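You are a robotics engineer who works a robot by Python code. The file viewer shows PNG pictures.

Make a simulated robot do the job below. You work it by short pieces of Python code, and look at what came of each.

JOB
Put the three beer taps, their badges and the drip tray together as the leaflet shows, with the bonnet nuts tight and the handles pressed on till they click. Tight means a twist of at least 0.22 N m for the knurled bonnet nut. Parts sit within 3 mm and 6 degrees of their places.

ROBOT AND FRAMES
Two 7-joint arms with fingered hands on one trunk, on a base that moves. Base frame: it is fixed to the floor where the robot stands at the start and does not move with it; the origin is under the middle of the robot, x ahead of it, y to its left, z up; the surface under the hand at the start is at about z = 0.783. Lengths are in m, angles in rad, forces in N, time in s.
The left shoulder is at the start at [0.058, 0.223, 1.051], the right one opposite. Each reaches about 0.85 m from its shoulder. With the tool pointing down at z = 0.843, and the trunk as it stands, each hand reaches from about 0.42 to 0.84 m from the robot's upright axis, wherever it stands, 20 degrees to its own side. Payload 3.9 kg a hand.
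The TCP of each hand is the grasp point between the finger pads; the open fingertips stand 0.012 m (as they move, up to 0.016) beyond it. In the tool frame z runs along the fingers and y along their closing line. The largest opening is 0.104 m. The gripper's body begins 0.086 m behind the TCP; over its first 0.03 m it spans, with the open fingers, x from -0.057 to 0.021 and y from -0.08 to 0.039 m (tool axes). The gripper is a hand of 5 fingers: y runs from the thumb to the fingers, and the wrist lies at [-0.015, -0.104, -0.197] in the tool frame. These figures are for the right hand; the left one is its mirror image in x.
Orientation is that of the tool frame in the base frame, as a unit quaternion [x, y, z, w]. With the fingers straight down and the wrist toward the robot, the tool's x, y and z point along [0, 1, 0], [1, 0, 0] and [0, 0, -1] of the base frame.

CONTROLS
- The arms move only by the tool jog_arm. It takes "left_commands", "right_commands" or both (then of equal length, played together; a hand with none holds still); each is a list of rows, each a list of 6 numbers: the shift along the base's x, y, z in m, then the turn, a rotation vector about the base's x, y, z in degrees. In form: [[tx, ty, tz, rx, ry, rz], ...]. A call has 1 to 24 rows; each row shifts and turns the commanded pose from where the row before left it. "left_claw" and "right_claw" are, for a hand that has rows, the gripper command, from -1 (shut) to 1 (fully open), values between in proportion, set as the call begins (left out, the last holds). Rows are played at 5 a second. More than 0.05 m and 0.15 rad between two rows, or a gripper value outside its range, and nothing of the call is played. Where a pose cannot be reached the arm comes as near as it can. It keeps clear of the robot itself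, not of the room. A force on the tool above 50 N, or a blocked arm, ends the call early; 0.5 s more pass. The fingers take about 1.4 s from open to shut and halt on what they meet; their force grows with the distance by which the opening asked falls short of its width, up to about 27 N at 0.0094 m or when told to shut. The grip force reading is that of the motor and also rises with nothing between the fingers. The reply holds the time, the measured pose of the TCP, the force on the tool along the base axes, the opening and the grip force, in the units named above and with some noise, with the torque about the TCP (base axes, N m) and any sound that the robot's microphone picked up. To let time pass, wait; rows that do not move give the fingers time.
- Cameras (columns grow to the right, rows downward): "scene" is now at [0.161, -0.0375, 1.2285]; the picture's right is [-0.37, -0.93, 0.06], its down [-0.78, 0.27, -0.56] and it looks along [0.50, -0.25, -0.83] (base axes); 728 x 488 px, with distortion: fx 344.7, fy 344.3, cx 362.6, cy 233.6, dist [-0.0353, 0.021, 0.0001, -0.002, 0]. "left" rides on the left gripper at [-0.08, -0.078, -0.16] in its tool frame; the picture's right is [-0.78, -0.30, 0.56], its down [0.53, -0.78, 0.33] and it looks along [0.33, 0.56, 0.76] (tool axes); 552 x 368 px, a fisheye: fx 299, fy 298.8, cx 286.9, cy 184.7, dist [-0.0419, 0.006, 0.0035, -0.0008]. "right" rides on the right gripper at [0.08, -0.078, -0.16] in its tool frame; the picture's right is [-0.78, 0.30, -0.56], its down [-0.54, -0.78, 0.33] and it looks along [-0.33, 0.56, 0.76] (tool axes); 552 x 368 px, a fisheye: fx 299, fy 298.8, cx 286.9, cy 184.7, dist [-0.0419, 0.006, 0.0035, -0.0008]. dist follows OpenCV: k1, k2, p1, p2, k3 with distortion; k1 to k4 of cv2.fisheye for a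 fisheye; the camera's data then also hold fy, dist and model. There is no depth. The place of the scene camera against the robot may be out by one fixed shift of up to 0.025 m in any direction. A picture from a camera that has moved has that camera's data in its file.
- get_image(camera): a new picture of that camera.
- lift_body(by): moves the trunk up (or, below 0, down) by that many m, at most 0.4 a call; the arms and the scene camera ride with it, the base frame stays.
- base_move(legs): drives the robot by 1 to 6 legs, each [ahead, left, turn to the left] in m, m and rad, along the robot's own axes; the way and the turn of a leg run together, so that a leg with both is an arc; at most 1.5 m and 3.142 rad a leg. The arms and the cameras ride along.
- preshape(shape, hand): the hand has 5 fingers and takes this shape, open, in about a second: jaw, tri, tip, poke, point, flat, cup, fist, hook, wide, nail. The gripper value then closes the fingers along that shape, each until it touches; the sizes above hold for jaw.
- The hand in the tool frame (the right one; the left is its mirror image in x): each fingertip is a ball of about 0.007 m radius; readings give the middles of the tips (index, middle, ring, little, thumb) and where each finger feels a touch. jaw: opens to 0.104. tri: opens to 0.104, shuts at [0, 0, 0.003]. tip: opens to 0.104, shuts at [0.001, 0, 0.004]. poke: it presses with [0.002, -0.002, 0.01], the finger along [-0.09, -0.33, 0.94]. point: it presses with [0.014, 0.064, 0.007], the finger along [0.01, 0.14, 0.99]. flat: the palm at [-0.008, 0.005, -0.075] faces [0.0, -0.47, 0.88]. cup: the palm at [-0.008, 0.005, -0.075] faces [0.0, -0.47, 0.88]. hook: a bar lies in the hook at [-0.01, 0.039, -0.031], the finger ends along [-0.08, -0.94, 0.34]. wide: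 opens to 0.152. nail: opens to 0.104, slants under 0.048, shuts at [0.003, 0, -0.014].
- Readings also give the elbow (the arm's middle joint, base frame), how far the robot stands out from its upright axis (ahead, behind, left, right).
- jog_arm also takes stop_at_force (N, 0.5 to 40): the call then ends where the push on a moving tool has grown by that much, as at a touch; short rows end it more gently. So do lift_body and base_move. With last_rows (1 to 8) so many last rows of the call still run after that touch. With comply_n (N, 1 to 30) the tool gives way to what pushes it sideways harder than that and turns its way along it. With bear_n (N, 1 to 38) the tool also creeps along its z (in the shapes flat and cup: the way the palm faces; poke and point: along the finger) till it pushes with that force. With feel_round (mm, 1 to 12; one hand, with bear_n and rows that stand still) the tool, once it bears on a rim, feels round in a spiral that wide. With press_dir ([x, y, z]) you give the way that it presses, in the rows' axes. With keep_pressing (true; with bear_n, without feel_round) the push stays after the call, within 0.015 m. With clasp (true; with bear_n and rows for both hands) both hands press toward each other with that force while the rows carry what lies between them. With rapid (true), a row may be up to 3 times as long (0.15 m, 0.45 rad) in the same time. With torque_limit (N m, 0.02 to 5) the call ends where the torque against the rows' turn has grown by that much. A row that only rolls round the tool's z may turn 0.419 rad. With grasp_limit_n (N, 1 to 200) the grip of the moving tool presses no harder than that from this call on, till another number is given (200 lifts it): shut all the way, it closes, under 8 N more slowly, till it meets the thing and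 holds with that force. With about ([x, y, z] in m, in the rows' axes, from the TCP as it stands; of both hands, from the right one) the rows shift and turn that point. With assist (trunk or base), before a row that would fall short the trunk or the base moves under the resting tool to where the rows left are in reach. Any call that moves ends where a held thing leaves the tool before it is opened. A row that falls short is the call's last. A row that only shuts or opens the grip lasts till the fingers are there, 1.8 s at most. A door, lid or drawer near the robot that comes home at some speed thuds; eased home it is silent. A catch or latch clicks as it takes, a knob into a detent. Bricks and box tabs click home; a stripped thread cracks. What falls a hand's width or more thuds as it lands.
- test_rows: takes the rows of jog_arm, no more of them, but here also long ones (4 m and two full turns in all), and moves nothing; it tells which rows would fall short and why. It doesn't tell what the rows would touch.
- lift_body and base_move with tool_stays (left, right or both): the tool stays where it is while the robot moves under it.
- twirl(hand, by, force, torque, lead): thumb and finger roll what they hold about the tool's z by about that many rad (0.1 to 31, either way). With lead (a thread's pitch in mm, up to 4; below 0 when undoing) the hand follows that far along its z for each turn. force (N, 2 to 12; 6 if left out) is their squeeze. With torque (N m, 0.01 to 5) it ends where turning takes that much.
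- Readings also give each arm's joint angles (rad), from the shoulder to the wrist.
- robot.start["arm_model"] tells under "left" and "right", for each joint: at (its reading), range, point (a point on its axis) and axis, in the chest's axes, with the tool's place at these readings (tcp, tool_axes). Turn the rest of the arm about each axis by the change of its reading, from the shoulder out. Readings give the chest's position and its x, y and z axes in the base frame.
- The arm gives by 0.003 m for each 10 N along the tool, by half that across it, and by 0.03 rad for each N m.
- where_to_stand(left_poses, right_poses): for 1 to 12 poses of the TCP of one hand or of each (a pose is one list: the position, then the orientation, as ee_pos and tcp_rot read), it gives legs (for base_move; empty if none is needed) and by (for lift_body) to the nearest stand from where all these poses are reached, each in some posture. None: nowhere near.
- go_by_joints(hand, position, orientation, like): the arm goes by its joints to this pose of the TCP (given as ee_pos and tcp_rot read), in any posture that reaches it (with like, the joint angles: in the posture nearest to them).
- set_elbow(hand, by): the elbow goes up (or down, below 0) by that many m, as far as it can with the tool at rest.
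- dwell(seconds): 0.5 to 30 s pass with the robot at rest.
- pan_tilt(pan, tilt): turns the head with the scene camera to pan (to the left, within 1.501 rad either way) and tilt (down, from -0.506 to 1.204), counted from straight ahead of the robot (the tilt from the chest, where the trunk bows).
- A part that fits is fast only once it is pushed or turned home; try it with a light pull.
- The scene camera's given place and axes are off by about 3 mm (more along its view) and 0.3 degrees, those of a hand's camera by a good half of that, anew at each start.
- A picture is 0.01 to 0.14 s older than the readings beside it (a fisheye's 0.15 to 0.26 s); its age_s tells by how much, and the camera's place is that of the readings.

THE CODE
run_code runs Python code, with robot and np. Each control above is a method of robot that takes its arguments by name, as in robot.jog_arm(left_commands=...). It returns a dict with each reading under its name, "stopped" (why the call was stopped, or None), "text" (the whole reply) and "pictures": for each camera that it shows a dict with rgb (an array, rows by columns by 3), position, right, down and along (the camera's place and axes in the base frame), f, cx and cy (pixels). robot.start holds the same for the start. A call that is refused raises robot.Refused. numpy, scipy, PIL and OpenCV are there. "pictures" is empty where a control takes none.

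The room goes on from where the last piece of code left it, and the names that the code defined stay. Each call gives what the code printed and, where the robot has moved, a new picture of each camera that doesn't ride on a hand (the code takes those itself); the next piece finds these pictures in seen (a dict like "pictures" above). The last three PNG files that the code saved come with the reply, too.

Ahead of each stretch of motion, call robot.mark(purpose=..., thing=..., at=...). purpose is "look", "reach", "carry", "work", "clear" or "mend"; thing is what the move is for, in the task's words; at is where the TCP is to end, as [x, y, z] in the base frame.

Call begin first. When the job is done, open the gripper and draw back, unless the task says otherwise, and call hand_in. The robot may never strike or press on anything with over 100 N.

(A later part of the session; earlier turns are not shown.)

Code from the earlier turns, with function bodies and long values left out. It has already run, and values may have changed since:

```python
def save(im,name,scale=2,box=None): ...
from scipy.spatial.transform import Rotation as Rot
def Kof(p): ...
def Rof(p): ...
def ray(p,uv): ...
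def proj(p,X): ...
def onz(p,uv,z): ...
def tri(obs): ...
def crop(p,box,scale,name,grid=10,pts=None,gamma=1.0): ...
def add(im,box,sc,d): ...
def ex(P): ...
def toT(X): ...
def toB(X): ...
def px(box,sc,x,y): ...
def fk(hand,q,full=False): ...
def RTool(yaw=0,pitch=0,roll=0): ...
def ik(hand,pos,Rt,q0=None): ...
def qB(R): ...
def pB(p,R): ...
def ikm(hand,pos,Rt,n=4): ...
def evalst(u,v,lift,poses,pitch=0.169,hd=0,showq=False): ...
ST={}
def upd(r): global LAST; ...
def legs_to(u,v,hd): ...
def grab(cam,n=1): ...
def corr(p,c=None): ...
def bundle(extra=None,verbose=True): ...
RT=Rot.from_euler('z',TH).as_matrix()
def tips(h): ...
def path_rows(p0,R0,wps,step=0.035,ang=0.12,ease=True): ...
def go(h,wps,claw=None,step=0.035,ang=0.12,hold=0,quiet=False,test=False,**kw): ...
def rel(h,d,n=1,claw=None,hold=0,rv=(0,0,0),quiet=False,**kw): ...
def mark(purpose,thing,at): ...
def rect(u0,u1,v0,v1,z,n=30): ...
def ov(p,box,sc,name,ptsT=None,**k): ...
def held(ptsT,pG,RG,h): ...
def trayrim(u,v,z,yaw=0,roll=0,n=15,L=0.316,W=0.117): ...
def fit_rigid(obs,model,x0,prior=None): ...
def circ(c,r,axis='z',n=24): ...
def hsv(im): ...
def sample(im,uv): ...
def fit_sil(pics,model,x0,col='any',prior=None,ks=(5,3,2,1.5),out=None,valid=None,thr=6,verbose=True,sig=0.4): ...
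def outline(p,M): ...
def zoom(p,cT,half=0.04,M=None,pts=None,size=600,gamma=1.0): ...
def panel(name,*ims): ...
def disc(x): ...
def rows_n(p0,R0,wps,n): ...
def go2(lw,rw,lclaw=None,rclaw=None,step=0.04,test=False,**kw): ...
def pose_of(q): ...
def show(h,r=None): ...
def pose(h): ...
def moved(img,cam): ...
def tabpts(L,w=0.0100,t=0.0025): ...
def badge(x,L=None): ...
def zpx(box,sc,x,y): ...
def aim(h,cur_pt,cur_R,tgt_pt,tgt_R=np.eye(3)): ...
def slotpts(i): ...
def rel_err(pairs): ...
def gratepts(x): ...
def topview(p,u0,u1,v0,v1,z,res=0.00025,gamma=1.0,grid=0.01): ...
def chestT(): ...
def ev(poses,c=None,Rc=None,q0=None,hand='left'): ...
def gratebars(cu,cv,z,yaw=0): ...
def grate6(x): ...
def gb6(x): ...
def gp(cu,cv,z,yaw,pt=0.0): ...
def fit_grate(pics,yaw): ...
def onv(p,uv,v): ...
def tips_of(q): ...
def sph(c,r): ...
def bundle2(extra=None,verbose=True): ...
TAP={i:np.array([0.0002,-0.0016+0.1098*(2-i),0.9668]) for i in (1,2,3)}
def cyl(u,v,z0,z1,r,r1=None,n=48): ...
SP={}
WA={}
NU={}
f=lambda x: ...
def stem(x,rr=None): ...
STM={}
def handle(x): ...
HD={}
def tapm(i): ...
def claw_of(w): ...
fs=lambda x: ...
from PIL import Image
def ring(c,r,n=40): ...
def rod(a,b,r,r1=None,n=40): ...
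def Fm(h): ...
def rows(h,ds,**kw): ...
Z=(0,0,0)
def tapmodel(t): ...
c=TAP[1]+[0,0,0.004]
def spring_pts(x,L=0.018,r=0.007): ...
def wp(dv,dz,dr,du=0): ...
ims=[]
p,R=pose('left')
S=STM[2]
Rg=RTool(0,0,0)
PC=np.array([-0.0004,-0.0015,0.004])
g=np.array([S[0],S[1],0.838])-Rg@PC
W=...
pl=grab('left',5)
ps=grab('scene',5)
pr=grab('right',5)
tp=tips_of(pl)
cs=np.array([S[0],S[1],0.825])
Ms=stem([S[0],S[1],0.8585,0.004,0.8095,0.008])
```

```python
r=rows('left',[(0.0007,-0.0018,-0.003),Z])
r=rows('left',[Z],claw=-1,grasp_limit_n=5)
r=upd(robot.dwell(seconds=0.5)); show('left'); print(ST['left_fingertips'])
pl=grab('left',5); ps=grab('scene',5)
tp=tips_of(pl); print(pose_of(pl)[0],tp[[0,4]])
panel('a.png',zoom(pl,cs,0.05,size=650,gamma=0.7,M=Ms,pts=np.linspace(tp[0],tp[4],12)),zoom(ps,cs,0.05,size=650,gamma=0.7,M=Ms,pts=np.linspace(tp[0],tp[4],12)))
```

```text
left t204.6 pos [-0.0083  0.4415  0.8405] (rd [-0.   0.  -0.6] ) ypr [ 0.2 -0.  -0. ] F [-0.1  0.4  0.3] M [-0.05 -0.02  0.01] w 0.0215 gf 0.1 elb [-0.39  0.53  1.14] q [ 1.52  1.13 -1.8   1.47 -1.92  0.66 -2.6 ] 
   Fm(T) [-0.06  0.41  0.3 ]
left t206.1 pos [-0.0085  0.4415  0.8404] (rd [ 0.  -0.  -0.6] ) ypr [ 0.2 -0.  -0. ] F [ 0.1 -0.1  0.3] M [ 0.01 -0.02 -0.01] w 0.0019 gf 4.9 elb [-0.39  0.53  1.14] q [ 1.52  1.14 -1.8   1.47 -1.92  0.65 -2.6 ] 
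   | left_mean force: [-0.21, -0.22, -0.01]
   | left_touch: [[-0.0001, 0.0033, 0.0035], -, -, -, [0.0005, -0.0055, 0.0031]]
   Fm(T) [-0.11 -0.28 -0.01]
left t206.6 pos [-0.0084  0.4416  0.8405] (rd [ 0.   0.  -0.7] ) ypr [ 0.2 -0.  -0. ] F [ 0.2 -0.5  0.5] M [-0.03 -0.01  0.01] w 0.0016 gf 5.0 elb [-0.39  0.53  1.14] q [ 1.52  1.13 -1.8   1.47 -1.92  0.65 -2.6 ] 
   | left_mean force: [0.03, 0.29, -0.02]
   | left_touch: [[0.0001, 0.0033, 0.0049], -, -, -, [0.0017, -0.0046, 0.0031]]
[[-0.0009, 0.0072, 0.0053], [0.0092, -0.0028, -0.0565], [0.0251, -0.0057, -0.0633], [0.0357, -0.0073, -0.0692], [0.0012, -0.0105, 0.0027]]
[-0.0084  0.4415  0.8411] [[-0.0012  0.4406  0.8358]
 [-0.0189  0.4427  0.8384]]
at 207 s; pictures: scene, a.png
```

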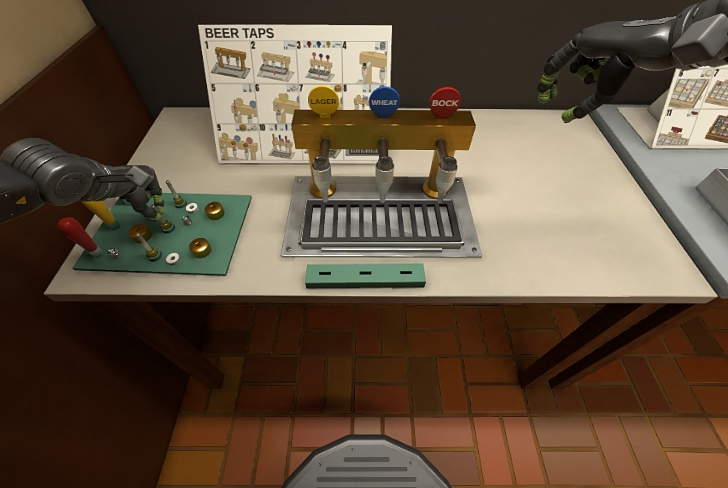

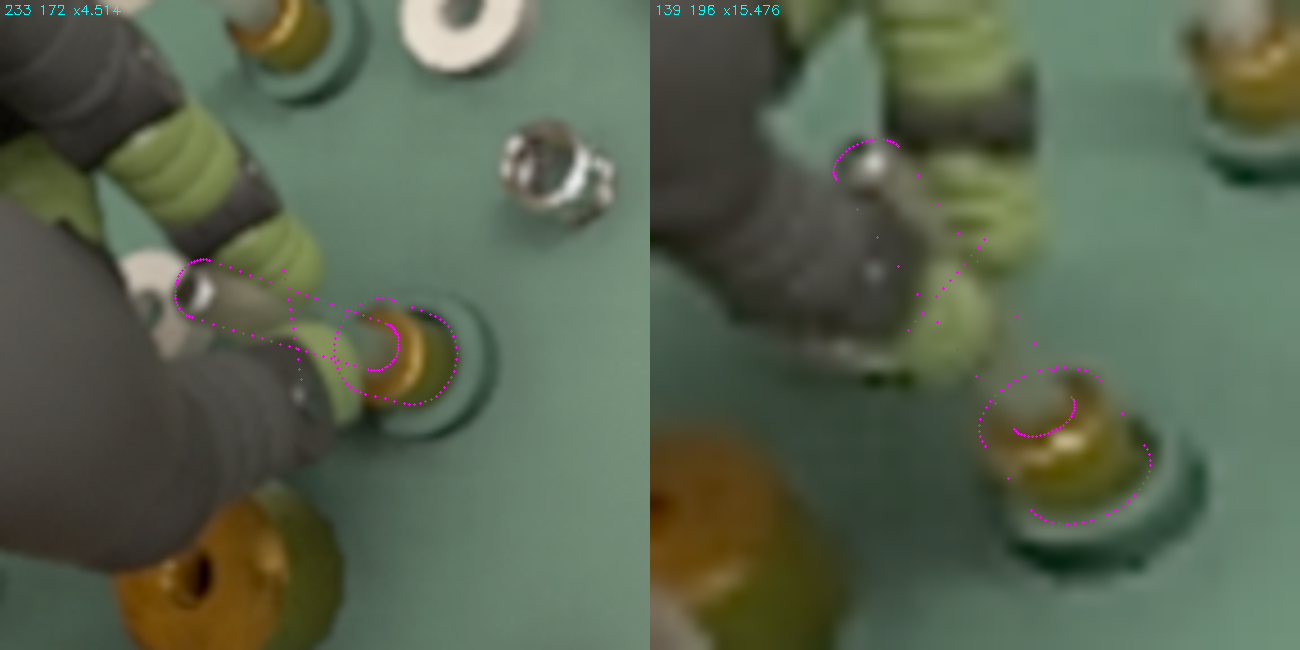

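```python
p,R=pose('left')
R1=RTool(-10,0,0); BT=R.T@(np.array([S[0]-0.0005,S[1],0.7885])-p); print(BT)
g=TAP[1]+[0,0,0.010]-R1@BT
W=[(p+[0,0,0.012],R),(p+[0,0,0.035],R),(p+[0,-0.015,0.085],R),(np.array([-0.004,0.27,1.01]),RTool(-5,0,0)),(g+[0,0.07,0.012],R1),(g+[0,0.015,0.008],R1),(g,R1)]
go('left',W,test=True)
mark('carry','stem',g)
r=go('left',W,step=0.03,hold=3); print(ST['left_fingertips'])
pl=grab('left',6); pr=grab('right',6); ps=grab('scene',6)
p,R=pose_of(pl); b=p+R@BT; print(g,p,b-TAP[1])
def stem3(b,d):
    d=np.array([d[0],d[1],1.]); d/=np.linalg.norm(d); b=np.array(b)
    return [rod(b,b+d*0.021,0.008),rod(b+d*0.021,b+d*0.070,0.004)]
c=TAP[1]+[0,0,0.035]; M=stem3(b,(0,0))+tapmodel(TAP[1])
panel('a.png',zoom(pl,c,0.055,size=650,gamma=0.7,M=M),zoom(pr,c,0.055,size=650,gamma=0.7,M=M),zoom(ps,c,0.055,size=650,gamma=0.7,M=M))
```

```text
[ 0.0008 -0.0007  0.052 ]
14 every row is in reach
left fingertips at the last pose, as now bent (base frame): [[0.465, -0.218, 1.022], [0.462, -0.204, 1.083], [0.468, -0.189, 1.09], [0.473, -0.179, 1.096], [0.45, -0.208, 1.024]]
left t211.2 pos [0.0008 0.1073 1.0263] (rd [ 0.5  0.7 -1.3] ) ypr [-10.1   0.3   0.2] F [-0.3 -0.1  0.1] M [ 0.   -0.01  0.01] w 0.0008 gf 5.0 elb [-0.26  0.4   1.21] q [ 1.83  0.56 -1.64  1.64 -1.93  1.21 -2.14] 
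   | left_mean force: [0.09, -0.15, -0.56]
   | left_touch: [[-0.0001, 0.003, 0.0041], -, -, -, [0.0002, -0.0048, 0.0031]]
[[-0.0009, 0.0072, 0.0053], [0.0084, -0.0029, -0.0567], [0.0246, -0.0051, -0.0632], [0.0378, -0.0058, -0.0686], [0.0012, -0.0105, 0.0027]]
[0.0008 0.1073 1.0288] [0.0002 0.1066 1.0276] [-0.0002 -0.0006  0.0088]
at 211 s; pictures: scene, a.png
```

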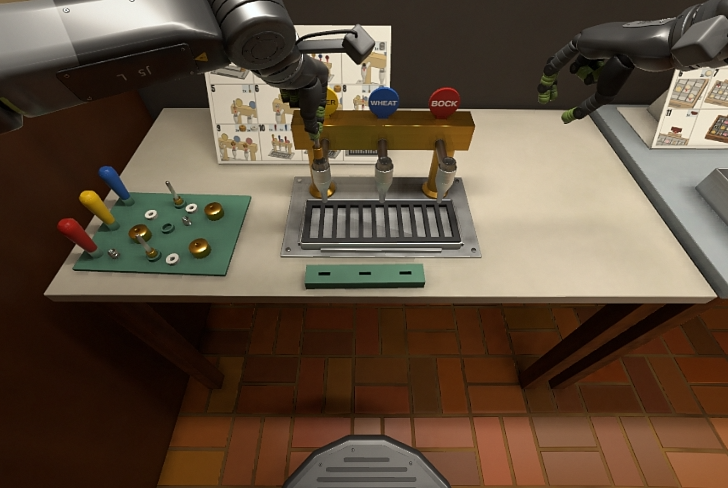

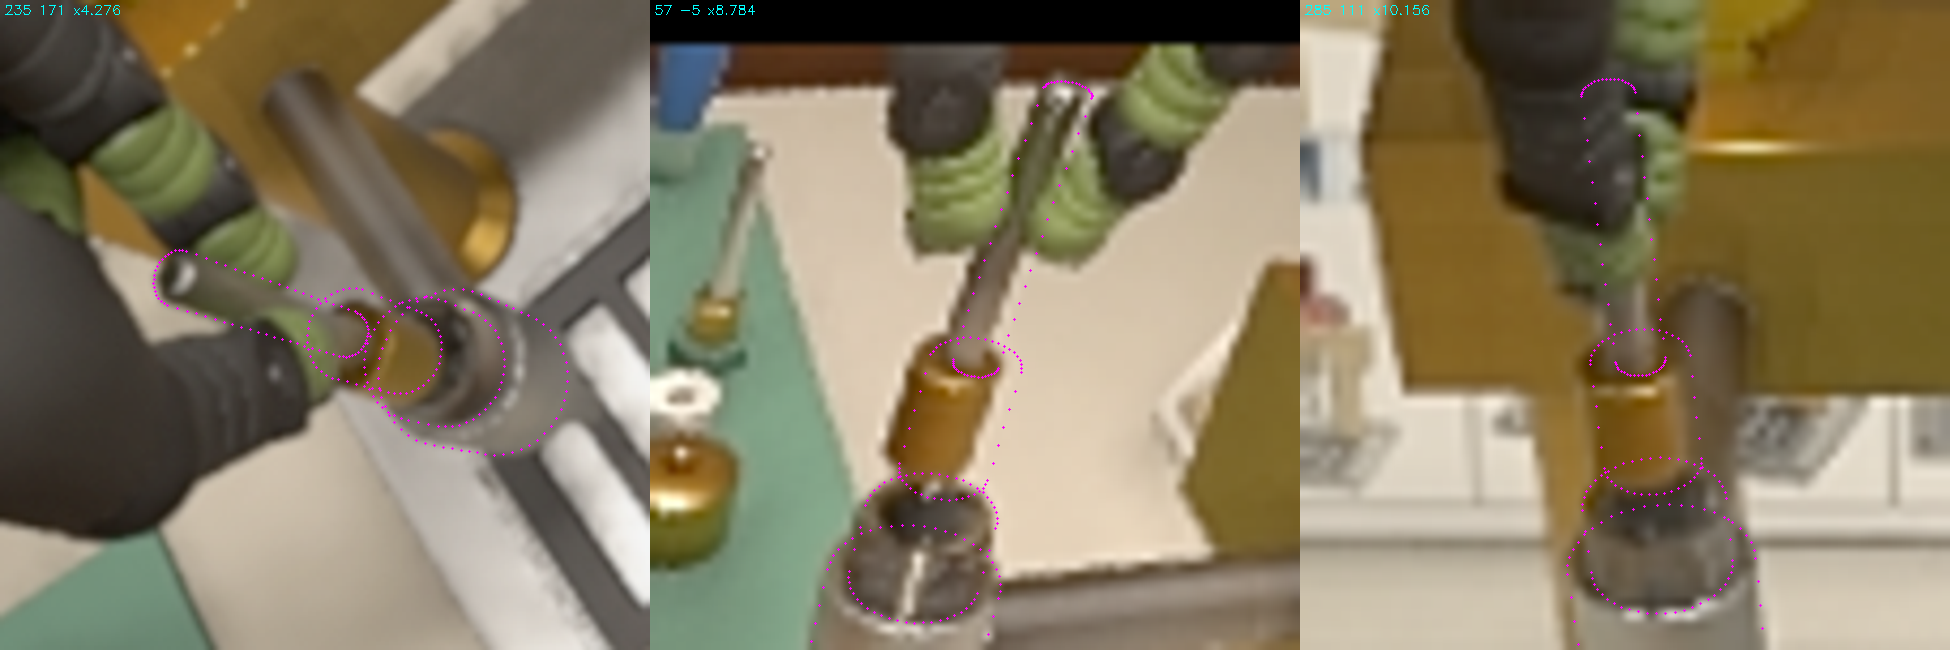

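```python
def reg(pic,M,col='any',valid=None,ks=(2.5,1.5,1.2)):
    "shift the camera sideways so that the fixed model M fits"
    q=corr(pic); cc=np.vstack(M).mean(0); a=cc-toT(q['position']); a/=np.linalg.norm(a)
    e1=np.cross(a,[0,0,1.]); e1/=np.linalg.norm(e1); e2=np.cross(a,e1)
    x=fit_sil([pic],lambda x:[m+x[0]*e1+x[1]*e2 for m in M],[0,0],col=col,valid=valid,ks=ks,prior=lambda x:np.array(x)/0.0015)
    p2=dict(pic); p2['position']=pic['position']-RT@(x[0]*e1+x[1]*e2); return p2
def tapvalid(pic,t):
    q=corr(pic); a=proj(q,toB(t)); b=proj(q,toB(t-[0,0,0.033])); d=(b-a); L=np.linalg.norm(d); d=d/L
    return lambda pi,j,pt:((pt-a)@d)<L
pr2=reg(pr,tapmodel(TAP[1]),valid=tapvalid(pr,TAP[1])); ps2=reg(ps,tapmodel(TAP[1]),valid=tapvalid(ps,TAP[1])); pl2=reg(pl,tapmodel(TAP[1]),valid=tapvalid(pl,TAP[1]))
def stem4(x):
    b=np.array(x[:3]); d=np.array([x[3],x[4],1.]); d/=np.linalg.norm(d)
    return [np.vstack([rod(b+d*0.001,b+d*0.0205,x[5]),rod(b,b+d*0.021,x[5]-0.001)]),rod(b+d*0.021,b+d*0.070,0.004)]
x0=np.r_[b+[-0.002,0.002,0],0.02,-0.03,0.0075]
xs=fit_sil([pl2,pr2,ps2],stem4,x0,col=['brass','any'],prior=lambda x:[(x[2]-b[2])/0.002],ks=(3,2,1.5))
print(xs[:3]-TAP[1],np.degrees(xs[3:5]),xs[5])
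M=stem4(xs)+tapmodel(TAP[1]); c=TAP[1]+[0,0,0.025]
panel('a.png',zoom(pl2,c,0.04,size=650,gamma=0.7,M=M),zoom(pr2,c,0.04,size=650,gamma=0.7,M=M),zoom(ps2,c,0.04,size=650,gamma=0.7,M=M))
```

```text
sil [-0.0004  0.001 ] n [(0, 0, 22), (0, 1, 21)] med res px 0.23
sil [-0.0004  0.0019] n [(0, 0, 11), (0, 1, 13)] med res px 0.35
sil [0.0003 0.0008] n [(0, 0, 18), (0, 1, 29)] med res px 0.22
sil [-0.0028  0.109   0.9774  0.0268 -0.0291  0.0077] n [(0, 0, 37), (0, 1, 51), (1, 0, 40), (1, 1, 55), (2, 1, 41)] med res px 0.27
[-0.003   0.0008  0.0106] [ 1.5364 -1.6657] 0.007678257074840302
at 211 s; pictures: a.png
```

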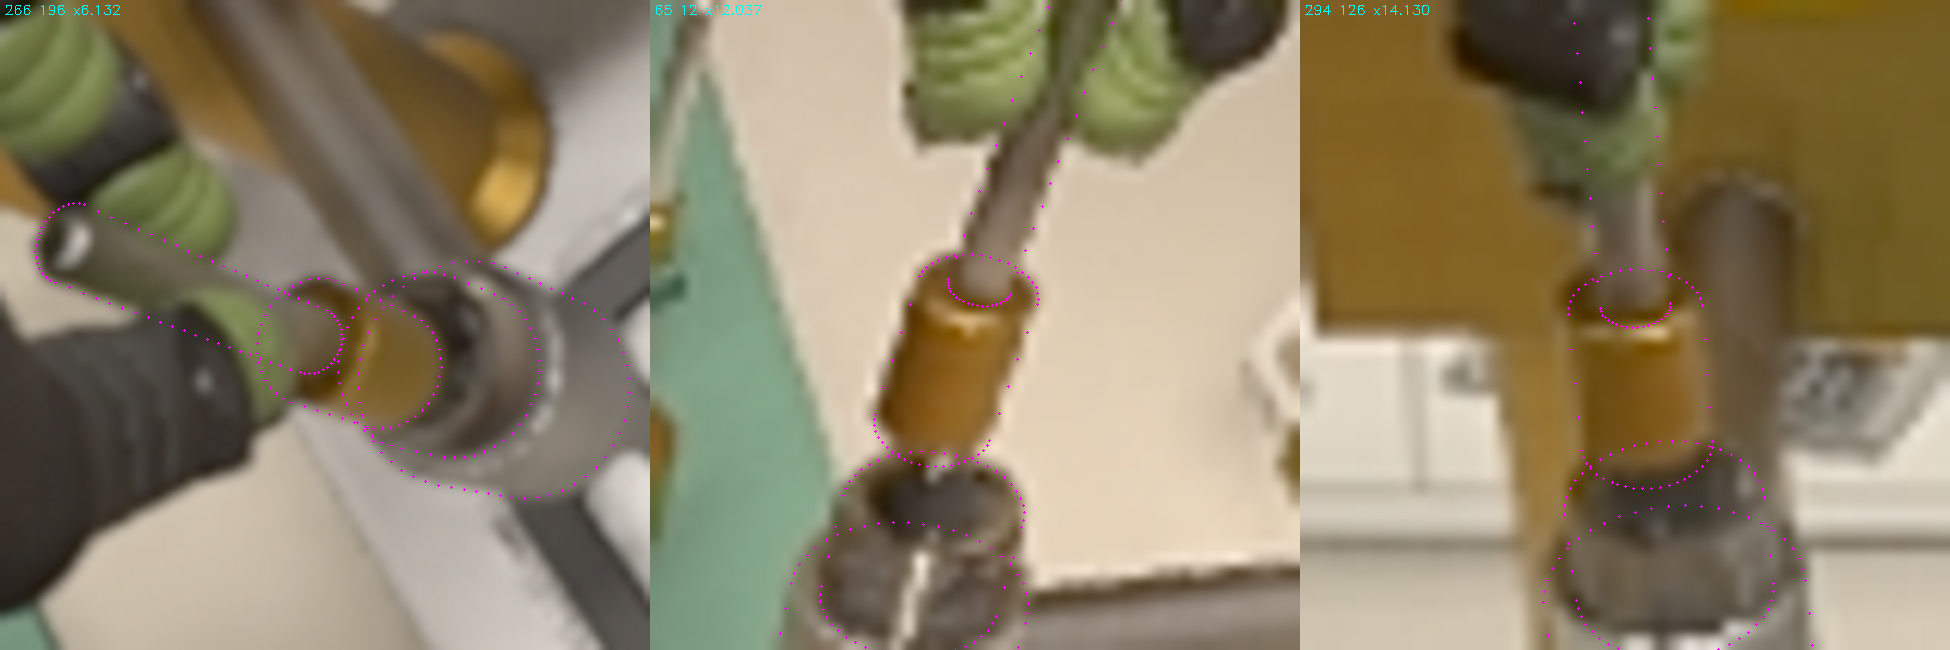

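```python
def Rup(d):
    d=np.array([d[0],d[1],1.]); d/=np.linalg.norm(d); ax=np.cross([0,0,1.],d); return Rot.from_rotvec(ax/max(1e-9,np.linalg.norm(ax))*np.arccos(d[2])).as_matrix()
def look(i,n=6):
    global pl,pr,ps,pl2,pr2,ps2
    pl=grab('left',n); pr=grab('right',n); ps=grab('scene',n); t=TAP[i]
    pr2=reg(pr,tapmodel(t),valid=tapvalid(pr,t)); ps2=reg(ps,tapmodel(t),valid=tapvalid(ps,t)); pl2=reg(pl,tapmodel(t),valid=tapvalid(pl,t))
def fitstem(i,x0):
    xs=fit_sil([pl2,pr2,ps2],stem4,x0,col=['brass','any'],prior=lambda x:[(x[2]-x0[2])/0.001,(x[5]-0.0074)/0.0002],ks=(3,2,1.5))
    print('bottom-tap',(xs[:3]-TAP[i]).round(4),'tilt',np.degrees(xs[3:5]).round(1),xs[5])
    M=stem4(xs)+tapmodel(TAP[i]); c=TAP[i]+[0,0,0.015]
    panel('a.png',zoom(pl2,c,0.035,size=650,gamma=0.7,M=M),zoom(pr2,c,0.035,size=650,gamma=0.7,M=M),zoom(ps2,c,0.035,size=650,gamma=0.7,M=M))
    return xs
pg,Rg=aim('left',xs[:3]+[0,0.0007,0],Rup(xs[3:5]),TAP[1]+[0,0,0.0025])
r=go('left',[(pg,Rg)],step=0.005,hold=2)
look(1); xs=fitstem(1,np.r_[TAP[1]+[0,0,0.0025],0,0,0.0074]); print(pg,ST['left_fingertips'])
```

```text
left t212.1 pos [0.0017 0.1071 1.0192] (rd [-0.3  0.2 -0.5] ) ypr [-10.1   1.7  -1.4] F [-0.1 -0.7  0.4] M [-0.02  0.02  0.02] w 0.0008 gf 5.1 elb [-0.26  0.41  1.21] q [ 1.81  0.57 -1.66  1.66 -1.96  1.15 -2.11] 
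   | left_mean force: [0.4, -0.05, -0.87]
   | left_touch: [[-0.0005, 0.0031, 0.0038], -, -, -, [-0.0004, -0.0051, 0.0029]]
sil [-0.0008  0.0014] n [(0, 0, 15), (0, 1, 21)] med res px 0.20
sil [0.0005 0.0001] n [(0, 0, 8), (0, 1, 15)] med res px 0.35
sil [0.001  0.0005] n [(0, 0, 16), (0, 1, 28)] med res px 0.19
sil [0.0004 0.1088 0.9668 0.0174 0.0075 0.0081] n [(0, 0, 29), (0, 1, 55), (1, 0, 28), (1, 1, 59), (2, 0, 1), (2, 1, 34)] med res px 0.29
bottom-tap [ 0.0002  0.0006 -0.    ] tilt [1.  0.4] 0.008058356125052867
[0.0024 0.1072 1.0184] [[-0.0009, 0.0072, 0.0053], [0.0084, -0.0029, -0.0567], [0.0246, -0.0051, -0.0632], [0.0378, -0.0058, -0.0686], [0.0012, -0.0105, 0.0027]]
at 212 s; pictures: scene, a.png
```

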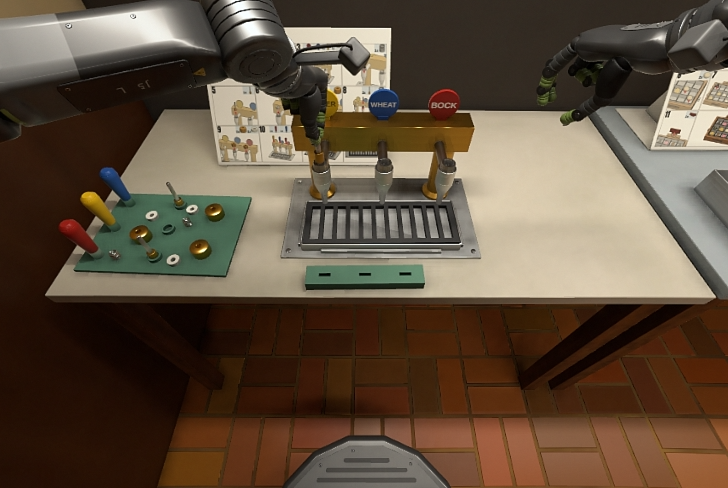

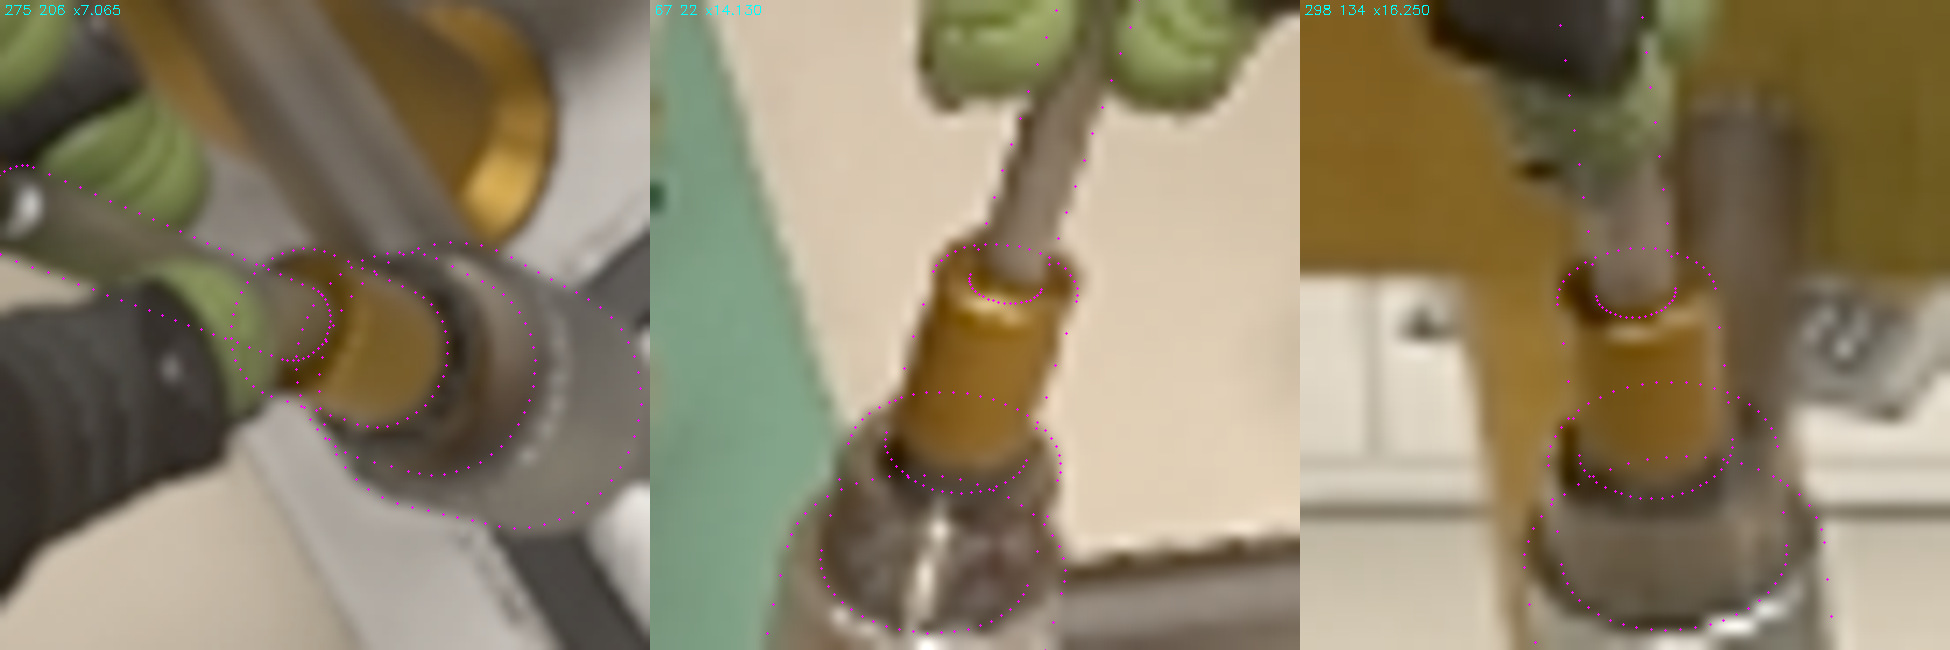

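```python
r=rows('left',[(0.0003,-0.0002,-0.002),(0,0,-0.002),(0,0,-0.003)]+[(0,0,-0.005)]*5+[Z,Z],stop_at_force=2.5)
pl=grab('left',6); pr=grab('right',6); ps=grab('scene',6); c=TAP[1]+[0,0,0.015]
panel('a.png',zoom(pl,c,0.04,size=650,gamma=0.7),zoom(pr,c,0.04,size=650,gamma=0.7),zoom(ps,c,0.04,size=650,gamma=0.7))
```

```text
left t214.4 pos [0.0031 0.1062 0.9938] (rd [-1.5 -0.3 -0.4] ) ypr [-10.2   1.7  -1.4] F [-0.3  0.5  0. ] M [ 0.   -0.01  0.  ] w 0.0008 gf 4.5 elb [-0.26  0.4   1.2 ] q [ 1.77  0.57 -1.68  1.67 -2.01  1.12 -2.08] STOP: stopped in row 9 (left hand): the force on the tool changed by as much as was asked; the commanded pose now lies on the row's line, as far along as the tool got
   | left_touch: [[-0.0003, 0.0035, 0.0039], -, -, -, [-0.0002, -0.0053, 0.0047]]
   | stopped in row 9 (left hand): the force on the tool changed by as much as was asked; the commanded pose now lies on the row's line, as far along as the tool got
   Fm(T) [-0.33  0.51  0.  ]
at 214 s; pictures: scene, a.png
```

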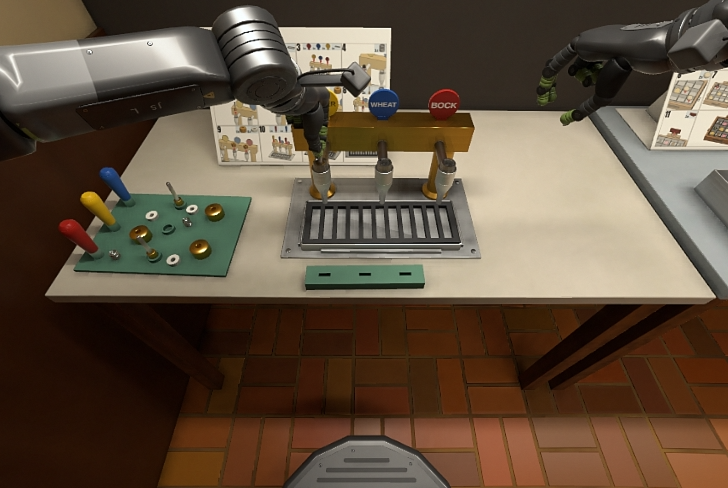

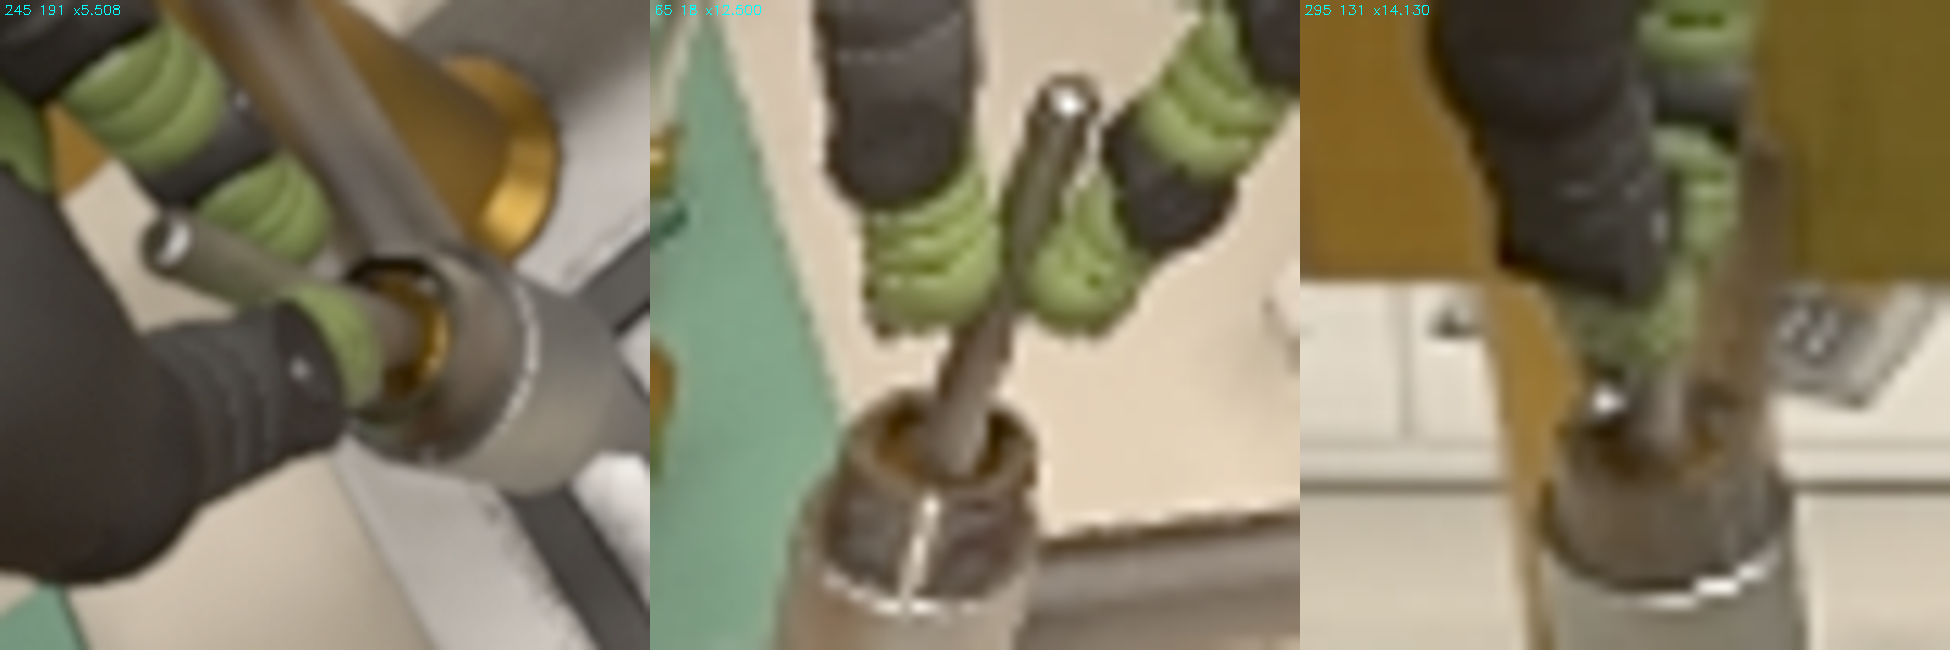

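```python
p,R=pose('left')
mark('clear','stem',p+[0,0.02,0.03])
r=rows('left',[Z,Z,Z],claw=claw_of(0.034))
print(ST['left_fingertips'])
Wc=WA['C']; Rg=RTool(0,0,20); PCW=np.array([0,-0.001,0.0036])
g=np.array([Wc[0],Wc[1],0.7975+0.016])-Rg@PCW
W=[(p+[0,0.008,0.022],R),(p+[-0.008,0.05,0.035],RTool(-8,0,2)),(np.array([-0.05,0.27,0.97]),RTool(-3,0,12)),(g+[0,-0.02,0.06],Rg),(g+[0,-0.004,0.02],Rg),(g,Rg)]
go('left',W,test=True)
mark('reach','white washer',g)
r=go('left',W,step=0.04,hold=2)
pl=grab('left',5); ps=grab('scene',5); pr=grab('right',5)
tp=tips_of(pl); print(g,pose_of(pl)[0],tp.round(4))
cs=np.array([Wc[0],Wc[1],0.805])
xw=fit_sil([pl],lambda x:[cyl(x[0],x[1],0.7885,0.7975,x[2])],[Wc[0],Wc[1],0.0116],col='notmat',out='mat')
Ms=[cyl(xw[0],xw[1],0.7885,0.7975,xw[2])]
pts=np.vstack([np.linspace(tp[0],tp[4],12),ring([xw[0],xw[1],0.7975],0.0045)])
panel('a.png',zoom(pl,cs,0.04,size=650,gamma=0.9,M=Ms,pts=pts),zoom(pl,cs+[0,0.02,0.04],0.08,size=650,gamma=0.6),zoom(ps,cs+[0,0.01,0.03],0.08,size=650,gamma=0.7))
panel('b.png',zoom(pr,TAP[1]+[0,0,0.02],0.04,size=650,gamma=0.7),zoom(ps,TAP[1]+[0,0,0.02],0.04,size=650,gamma=0.7))
```

```text
left t216.2 pos [0.0031 0.1063 0.9938] (rd [-1.5 -0.3 -0.4] ) ypr [-10.2   1.7  -1.4] F [-0.1 -0.6  0.3] M [-0.01  0.02 -0.01] w 0.0355 gf 0.1 elb [-0.26  0.4   1.2 ] q [ 1.77  0.57 -1.68  1.67 -2.02  1.12 -2.08] 
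   | left_mean force: [-0.18, 0.16, 0.14]
   Fm(T) [-0.23  0.08  0.14]
[[0.0, 0.0241, 0.0042], [0.0093, -0.0038, -0.0472], [0.025, -0.0079, -0.0559], [0.0365, -0.0078, -0.0624], [-0.0001, -0.0249, 0.0033]]
13 every row is in reach
left fingertips at the last pose, as now bent (base frame): [[0.517, 0.085, 0.813], [0.488, 0.088, 0.864], [0.489, 0.1, 0.877], [0.492, 0.108, 0.887], [0.472, 0.104, 0.813]]
left t220.0 pos [-0.0842  0.4046  0.8186] (rd [ 0.8  0.2 -0.4] ) ypr [ 0.  -0.1 19.8] F [-0.4 -0.5 -0.3] M [ 0.02 -0.02 -0.02] w 0.0351 gf 0.0 elb [-0.39  0.54  1.14] q [ 1.56  1.14 -1.99  1.9  -2.58  1.03 -2.05] 
   | left_mean force: [0.19, -0.03, -0.14]
[-0.0866  0.4027  0.8169] [-0.0851  0.4044  0.819 ] [[-0.061   0.4058  0.815 ]
 [-0.0888  0.3971  0.8665]
 [-0.0925  0.4093  0.879 ]
 [-0.0928  0.4175  0.8901]
 [-0.11    0.4054  0.8159]]
sil [-0.0869  0.4032  0.0117] n [(0, 0, 95)] med res px 0.20
at 220 s; pictures: scene, a.png, b.png
```

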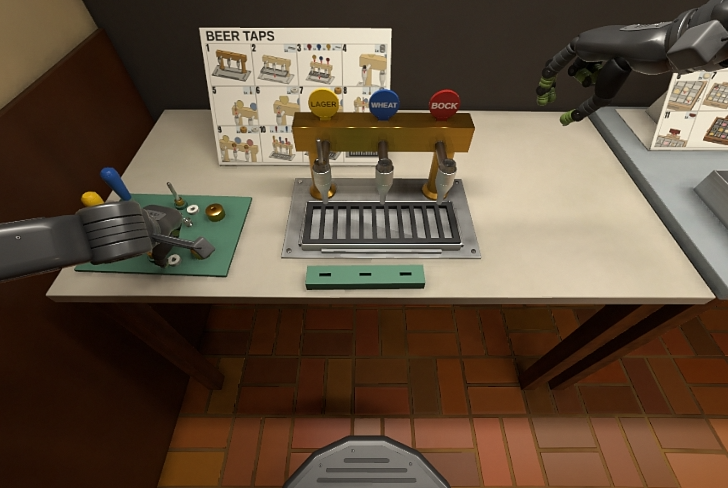

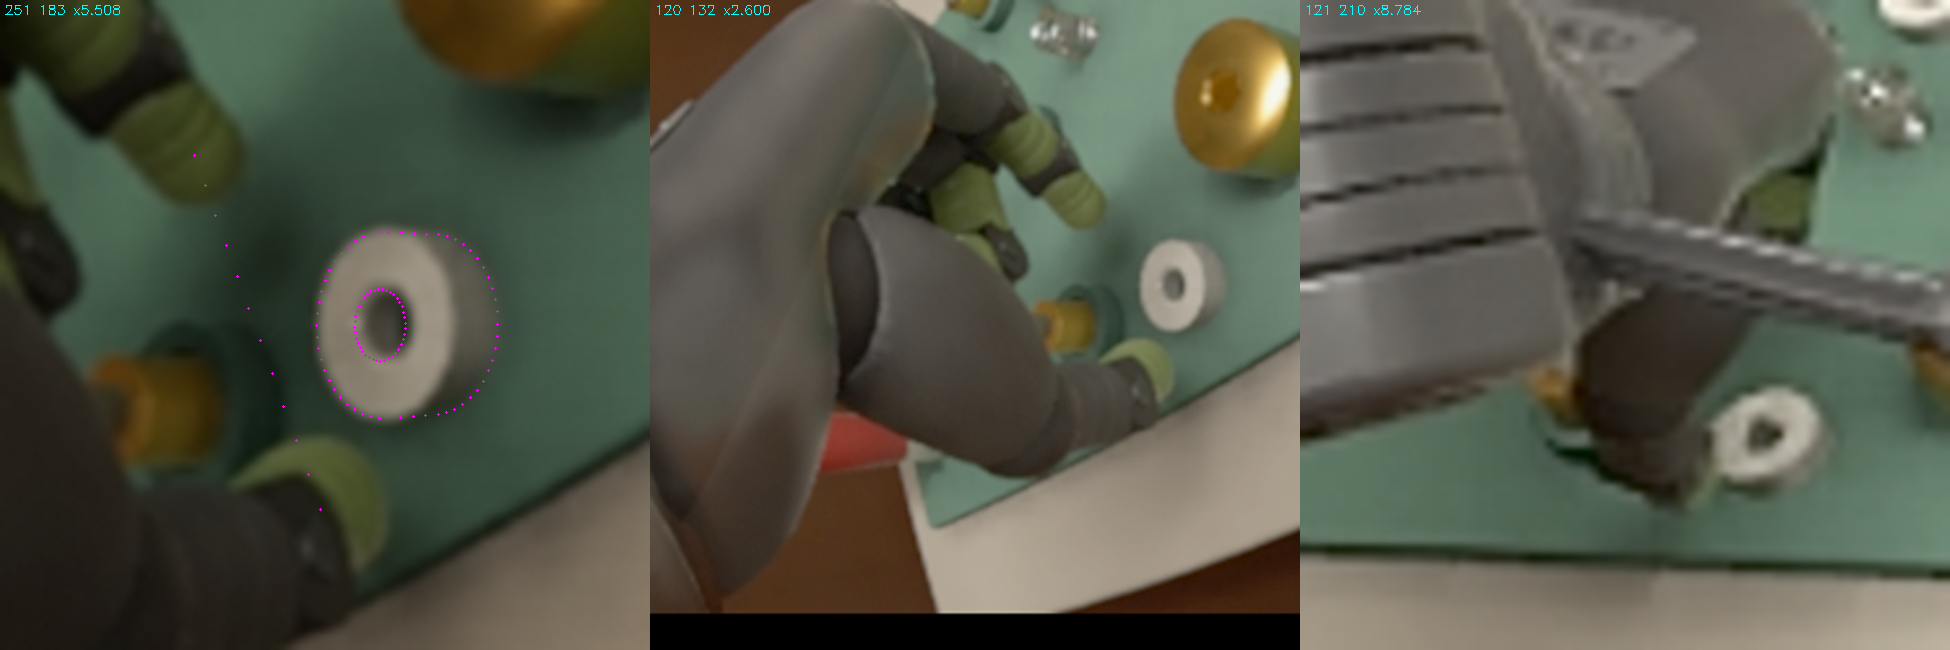

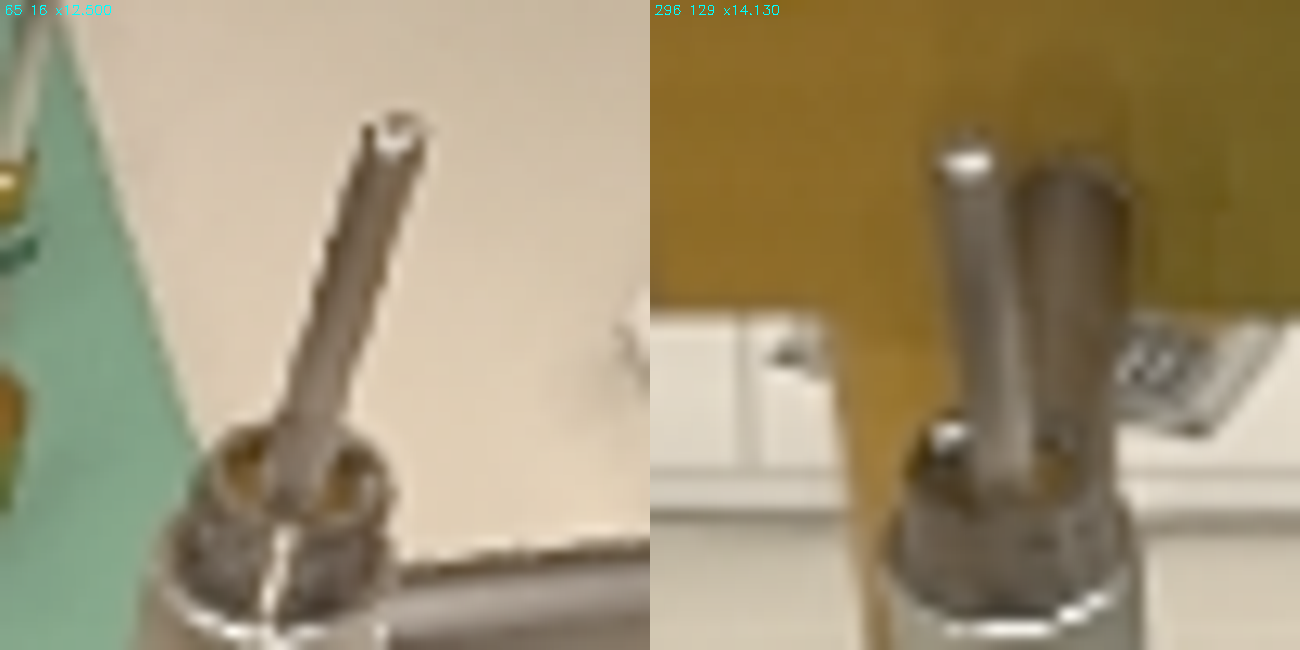

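```python
r=rows('left',[(-0.0008,-0.0022,-0.005),(0,0,-0.005),(0,0,-0.004),(0,0,-0.0025),(0,0,-0.002),Z,Z],stop_at_force=2)
pl=grab('left',5); tp=tips_of(pl); print(pose_of(pl)[0],tp[[0,4]].round(4),(tp[0]+tp[4])/2)
xw=fit_sil([pl],lambda x:[cyl(x[0],x[1],0.7885,0.7975,x[2])],xw,col='white',out='mat')
Ms=[cyl(xw[0],xw[1],0.7885,0.7975,xw[2])]
pts=np.vstack([np.linspace(tp[0],tp[4],12),ring([xw[0],xw[1],0.7975],0.0045)])
ps=grab('scene',3)
panel('a.png',zoom(pl,cs,0.04,size=650,gamma=0.9,M=Ms,pts=pts),zoom(ps,cs+[0,0.01,0.02],0.06,size=650,gamma=0.7))
```

```text
left t221.8 pos [-0.0863  0.4001  0.8008] (rd [-0.3 -0.3 -0.5] ) ypr [ 0.2 -0.  19.8] F [ 0.1 -0.2  0.8] M [0.   0.   0.01] w 0.0351 gf 0.1 elb [-0.39  0.53  1.13] q [ 1.52  1.12 -2.    1.88 -2.62  1.02 -2.  ] STOP: stopped in row 6 (left hand): the force on the tool changed by as much as was asked; the commanded pose now lies on the row's line, as far along as the tool got
   | stopped in row 6 (left hand): the force on the tool changed by as much as was asked; the commanded pose now lies on the row's line, as far along as the tool got
   Fm(T) [ 0.08 -0.18  0.8 ]
[-0.086   0.4004  0.8013] [[-0.0619  0.4019  0.7973]
 [-0.1109  0.4013  0.7981]] [-0.0864  0.4016  0.7977]
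sil [-0.0879  0.4032  0.0118] n [(0, 0, 11)] med res px 0.07
at 222 s; pictures: scene, a.png
```

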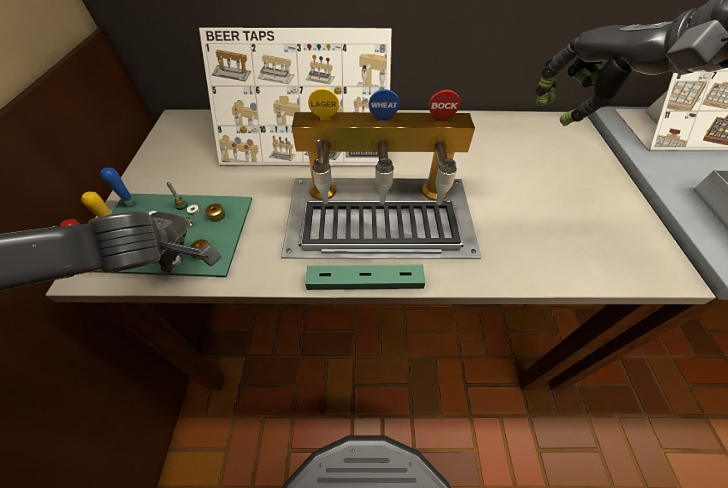

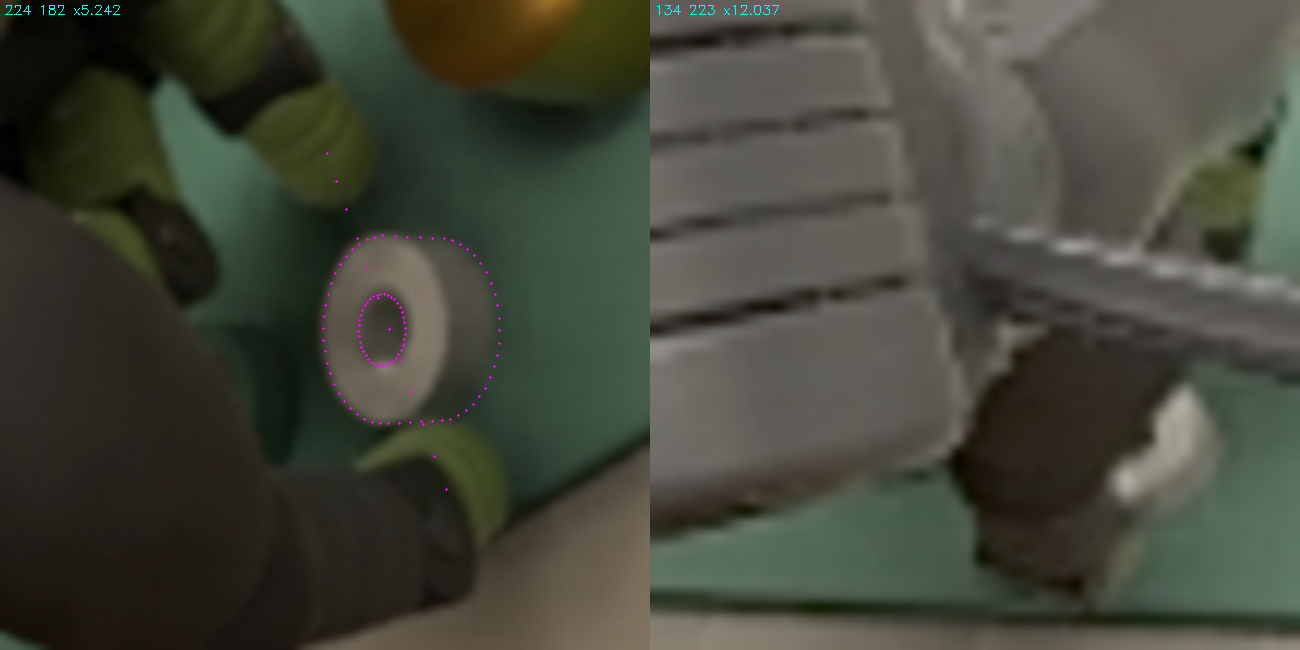

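```python
r=rows('left',[(0,0.001,0.0003)],claw=-1,grasp_limit_n=7)
r=rows('left',[Z,Z]); print(ST['left_fingertips'])
pl=grab('left',5); tp=tips_of(pl); print(pose_of(pl)[0],tp[[0,4]].round(4),(tp[0]+tp[4])/2)
pts=np.vstack([np.linspace(tp[0],tp[4],12),ring([xw[0],xw[1],0.7975],0.0045)])
panel('a.png',zoom(pl,cs,0.04,size=650,gamma=0.7,M=Ms,pts=pts))
```

```text
left t222.4 pos [-0.0863  0.4006  0.8011] (rd [-0.   0.1 -0.9] ) ypr [ 0.1 -0.  19.9] F [-0.1  0.4  1. ] M [-0.   -0.02 -0.01] w 0.0222 gf 0.1 elb [-0.39  0.53  1.13] q [ 1.52  1.12 -2.    1.88 -2.62  1.01 -2.  ] 
   | left_touch: [[-0.0022, 0.0176, 0.0114], -, -, -, [0.0, -0.0118, 0.0054]]
   Fm(T) [-0.06  0.41  1.  ]
left t223.4 pos [-0.0854  0.4008  0.8016] (rd [-0.6 -0.1 -1.3] ) ypr [ 0.1 -0.1 19.9] F [ 0.5  0.4 -0.5] M [-0.03  0.03 -0.01] w 0.0213 gf 3.2 elb [-0.38  0.53  1.13] q [ 1.52  1.12 -2.    1.88 -2.62  1.01 -2.01] 
   | left_mean force: [0.39, 0.24, 1.12]
   | left_touch: [[0.0001, 0.0096, 0.0052], -, -, -, [0.0002, -0.0129, 0.0045]]
   Fm(T) [0.27 0.37 1.12]
[[0.0003, 0.0152, 0.0048], [0.0086, -0.003, -0.0531], [0.0247, -0.0061, -0.0608], [0.0369, -0.0071, -0.0676], [0.0003, -0.0188, 0.0029]]
[-0.0848  0.4009  0.8028] [[-0.0696  0.4028  0.7983]
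 [-0.1036  0.4021  0.8002]] [-0.0866  0.4025  0.7993]
at 223 s; pictures: scene, a.png
```

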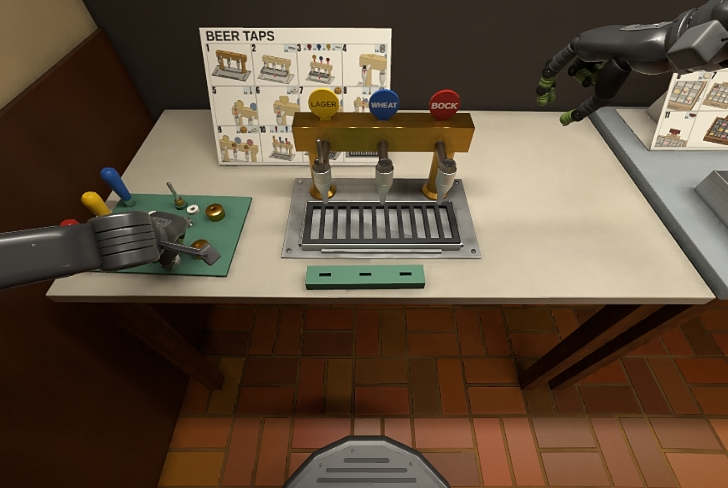

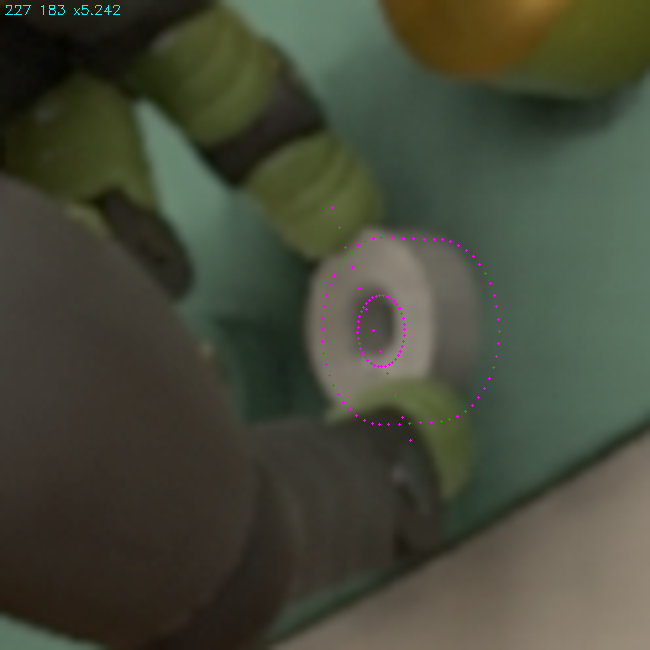

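```python
mark('carry','white washer',TAP[1]+[0,0,0.066])
r=rows('left',[Z,(0,0,0.004),(0,-0.001,0.008),(0,-0.003,0.013),Z,Z]); print(ST['left_fingertips'])
pl=grab('left',5); tp=tips_of(pl); mid=(tp[0]+tp[4])/2; print(pose_of(pl)[0],tp[[0,4]].round(4),mid)
def washer(x,r=0.0117,h=0.009):
    t=np.array(x[:3]); d=np.array([x[3],x[4],1.]); d/=np.linalg.norm(d); return [rod(t-d*h,t,r)]
x0=np.r_[mid+[0,0,-0.001],0,0]
panel('a.png',zoom(pl,mid,0.035,size=650,gamma=0.7,pts=washer(x0)[0]),zoom(grab('scene',3),mid,0.035,size=650,gamma=0.7,pts=washer(x0)[0]),zoom(grab('right',3),mid,0.035,size=650,gamma=0.7,pts=washer(x0)[0]))
```

```text
left t224.8 pos [-0.0863  0.4001  0.8156] (rd [ 0.5 -0.1 -1.5] ) ypr [ 0.2 -0.  19.8] F [ 0.2 -0.   0.1] M [-0.01 -0.01  0.02] w 0.0059 gf 0.0 elb [-0.39  0.53  1.14] q [ 1.54  1.13 -1.98  1.91 -2.59  1.04 -2.03] STOP: stopped in row 5 (left hand): the held thing left the tool; the commanded pose is now the measured one
   | stopped in row 5 (left hand): the held thing left the tool; the commanded pose is now the measured one
   Fm(T) [ 0.22 -0.01  0.1 ]
[[-0.0013, 0.0096, 0.0045], [0.0091, -0.0033, -0.0466], [0.0243, -0.0068, -0.0552], [0.0365, -0.0079, -0.0626], [-0.0005, -0.012, 0.0023]]
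[-0.0868  0.4001  0.8171] [[-0.0772  0.4004  0.8124]
 [-0.0988  0.4004  0.8147]] [-0.088   0.4004  0.8136]
at 225 s; pictures: scene, a.png
```

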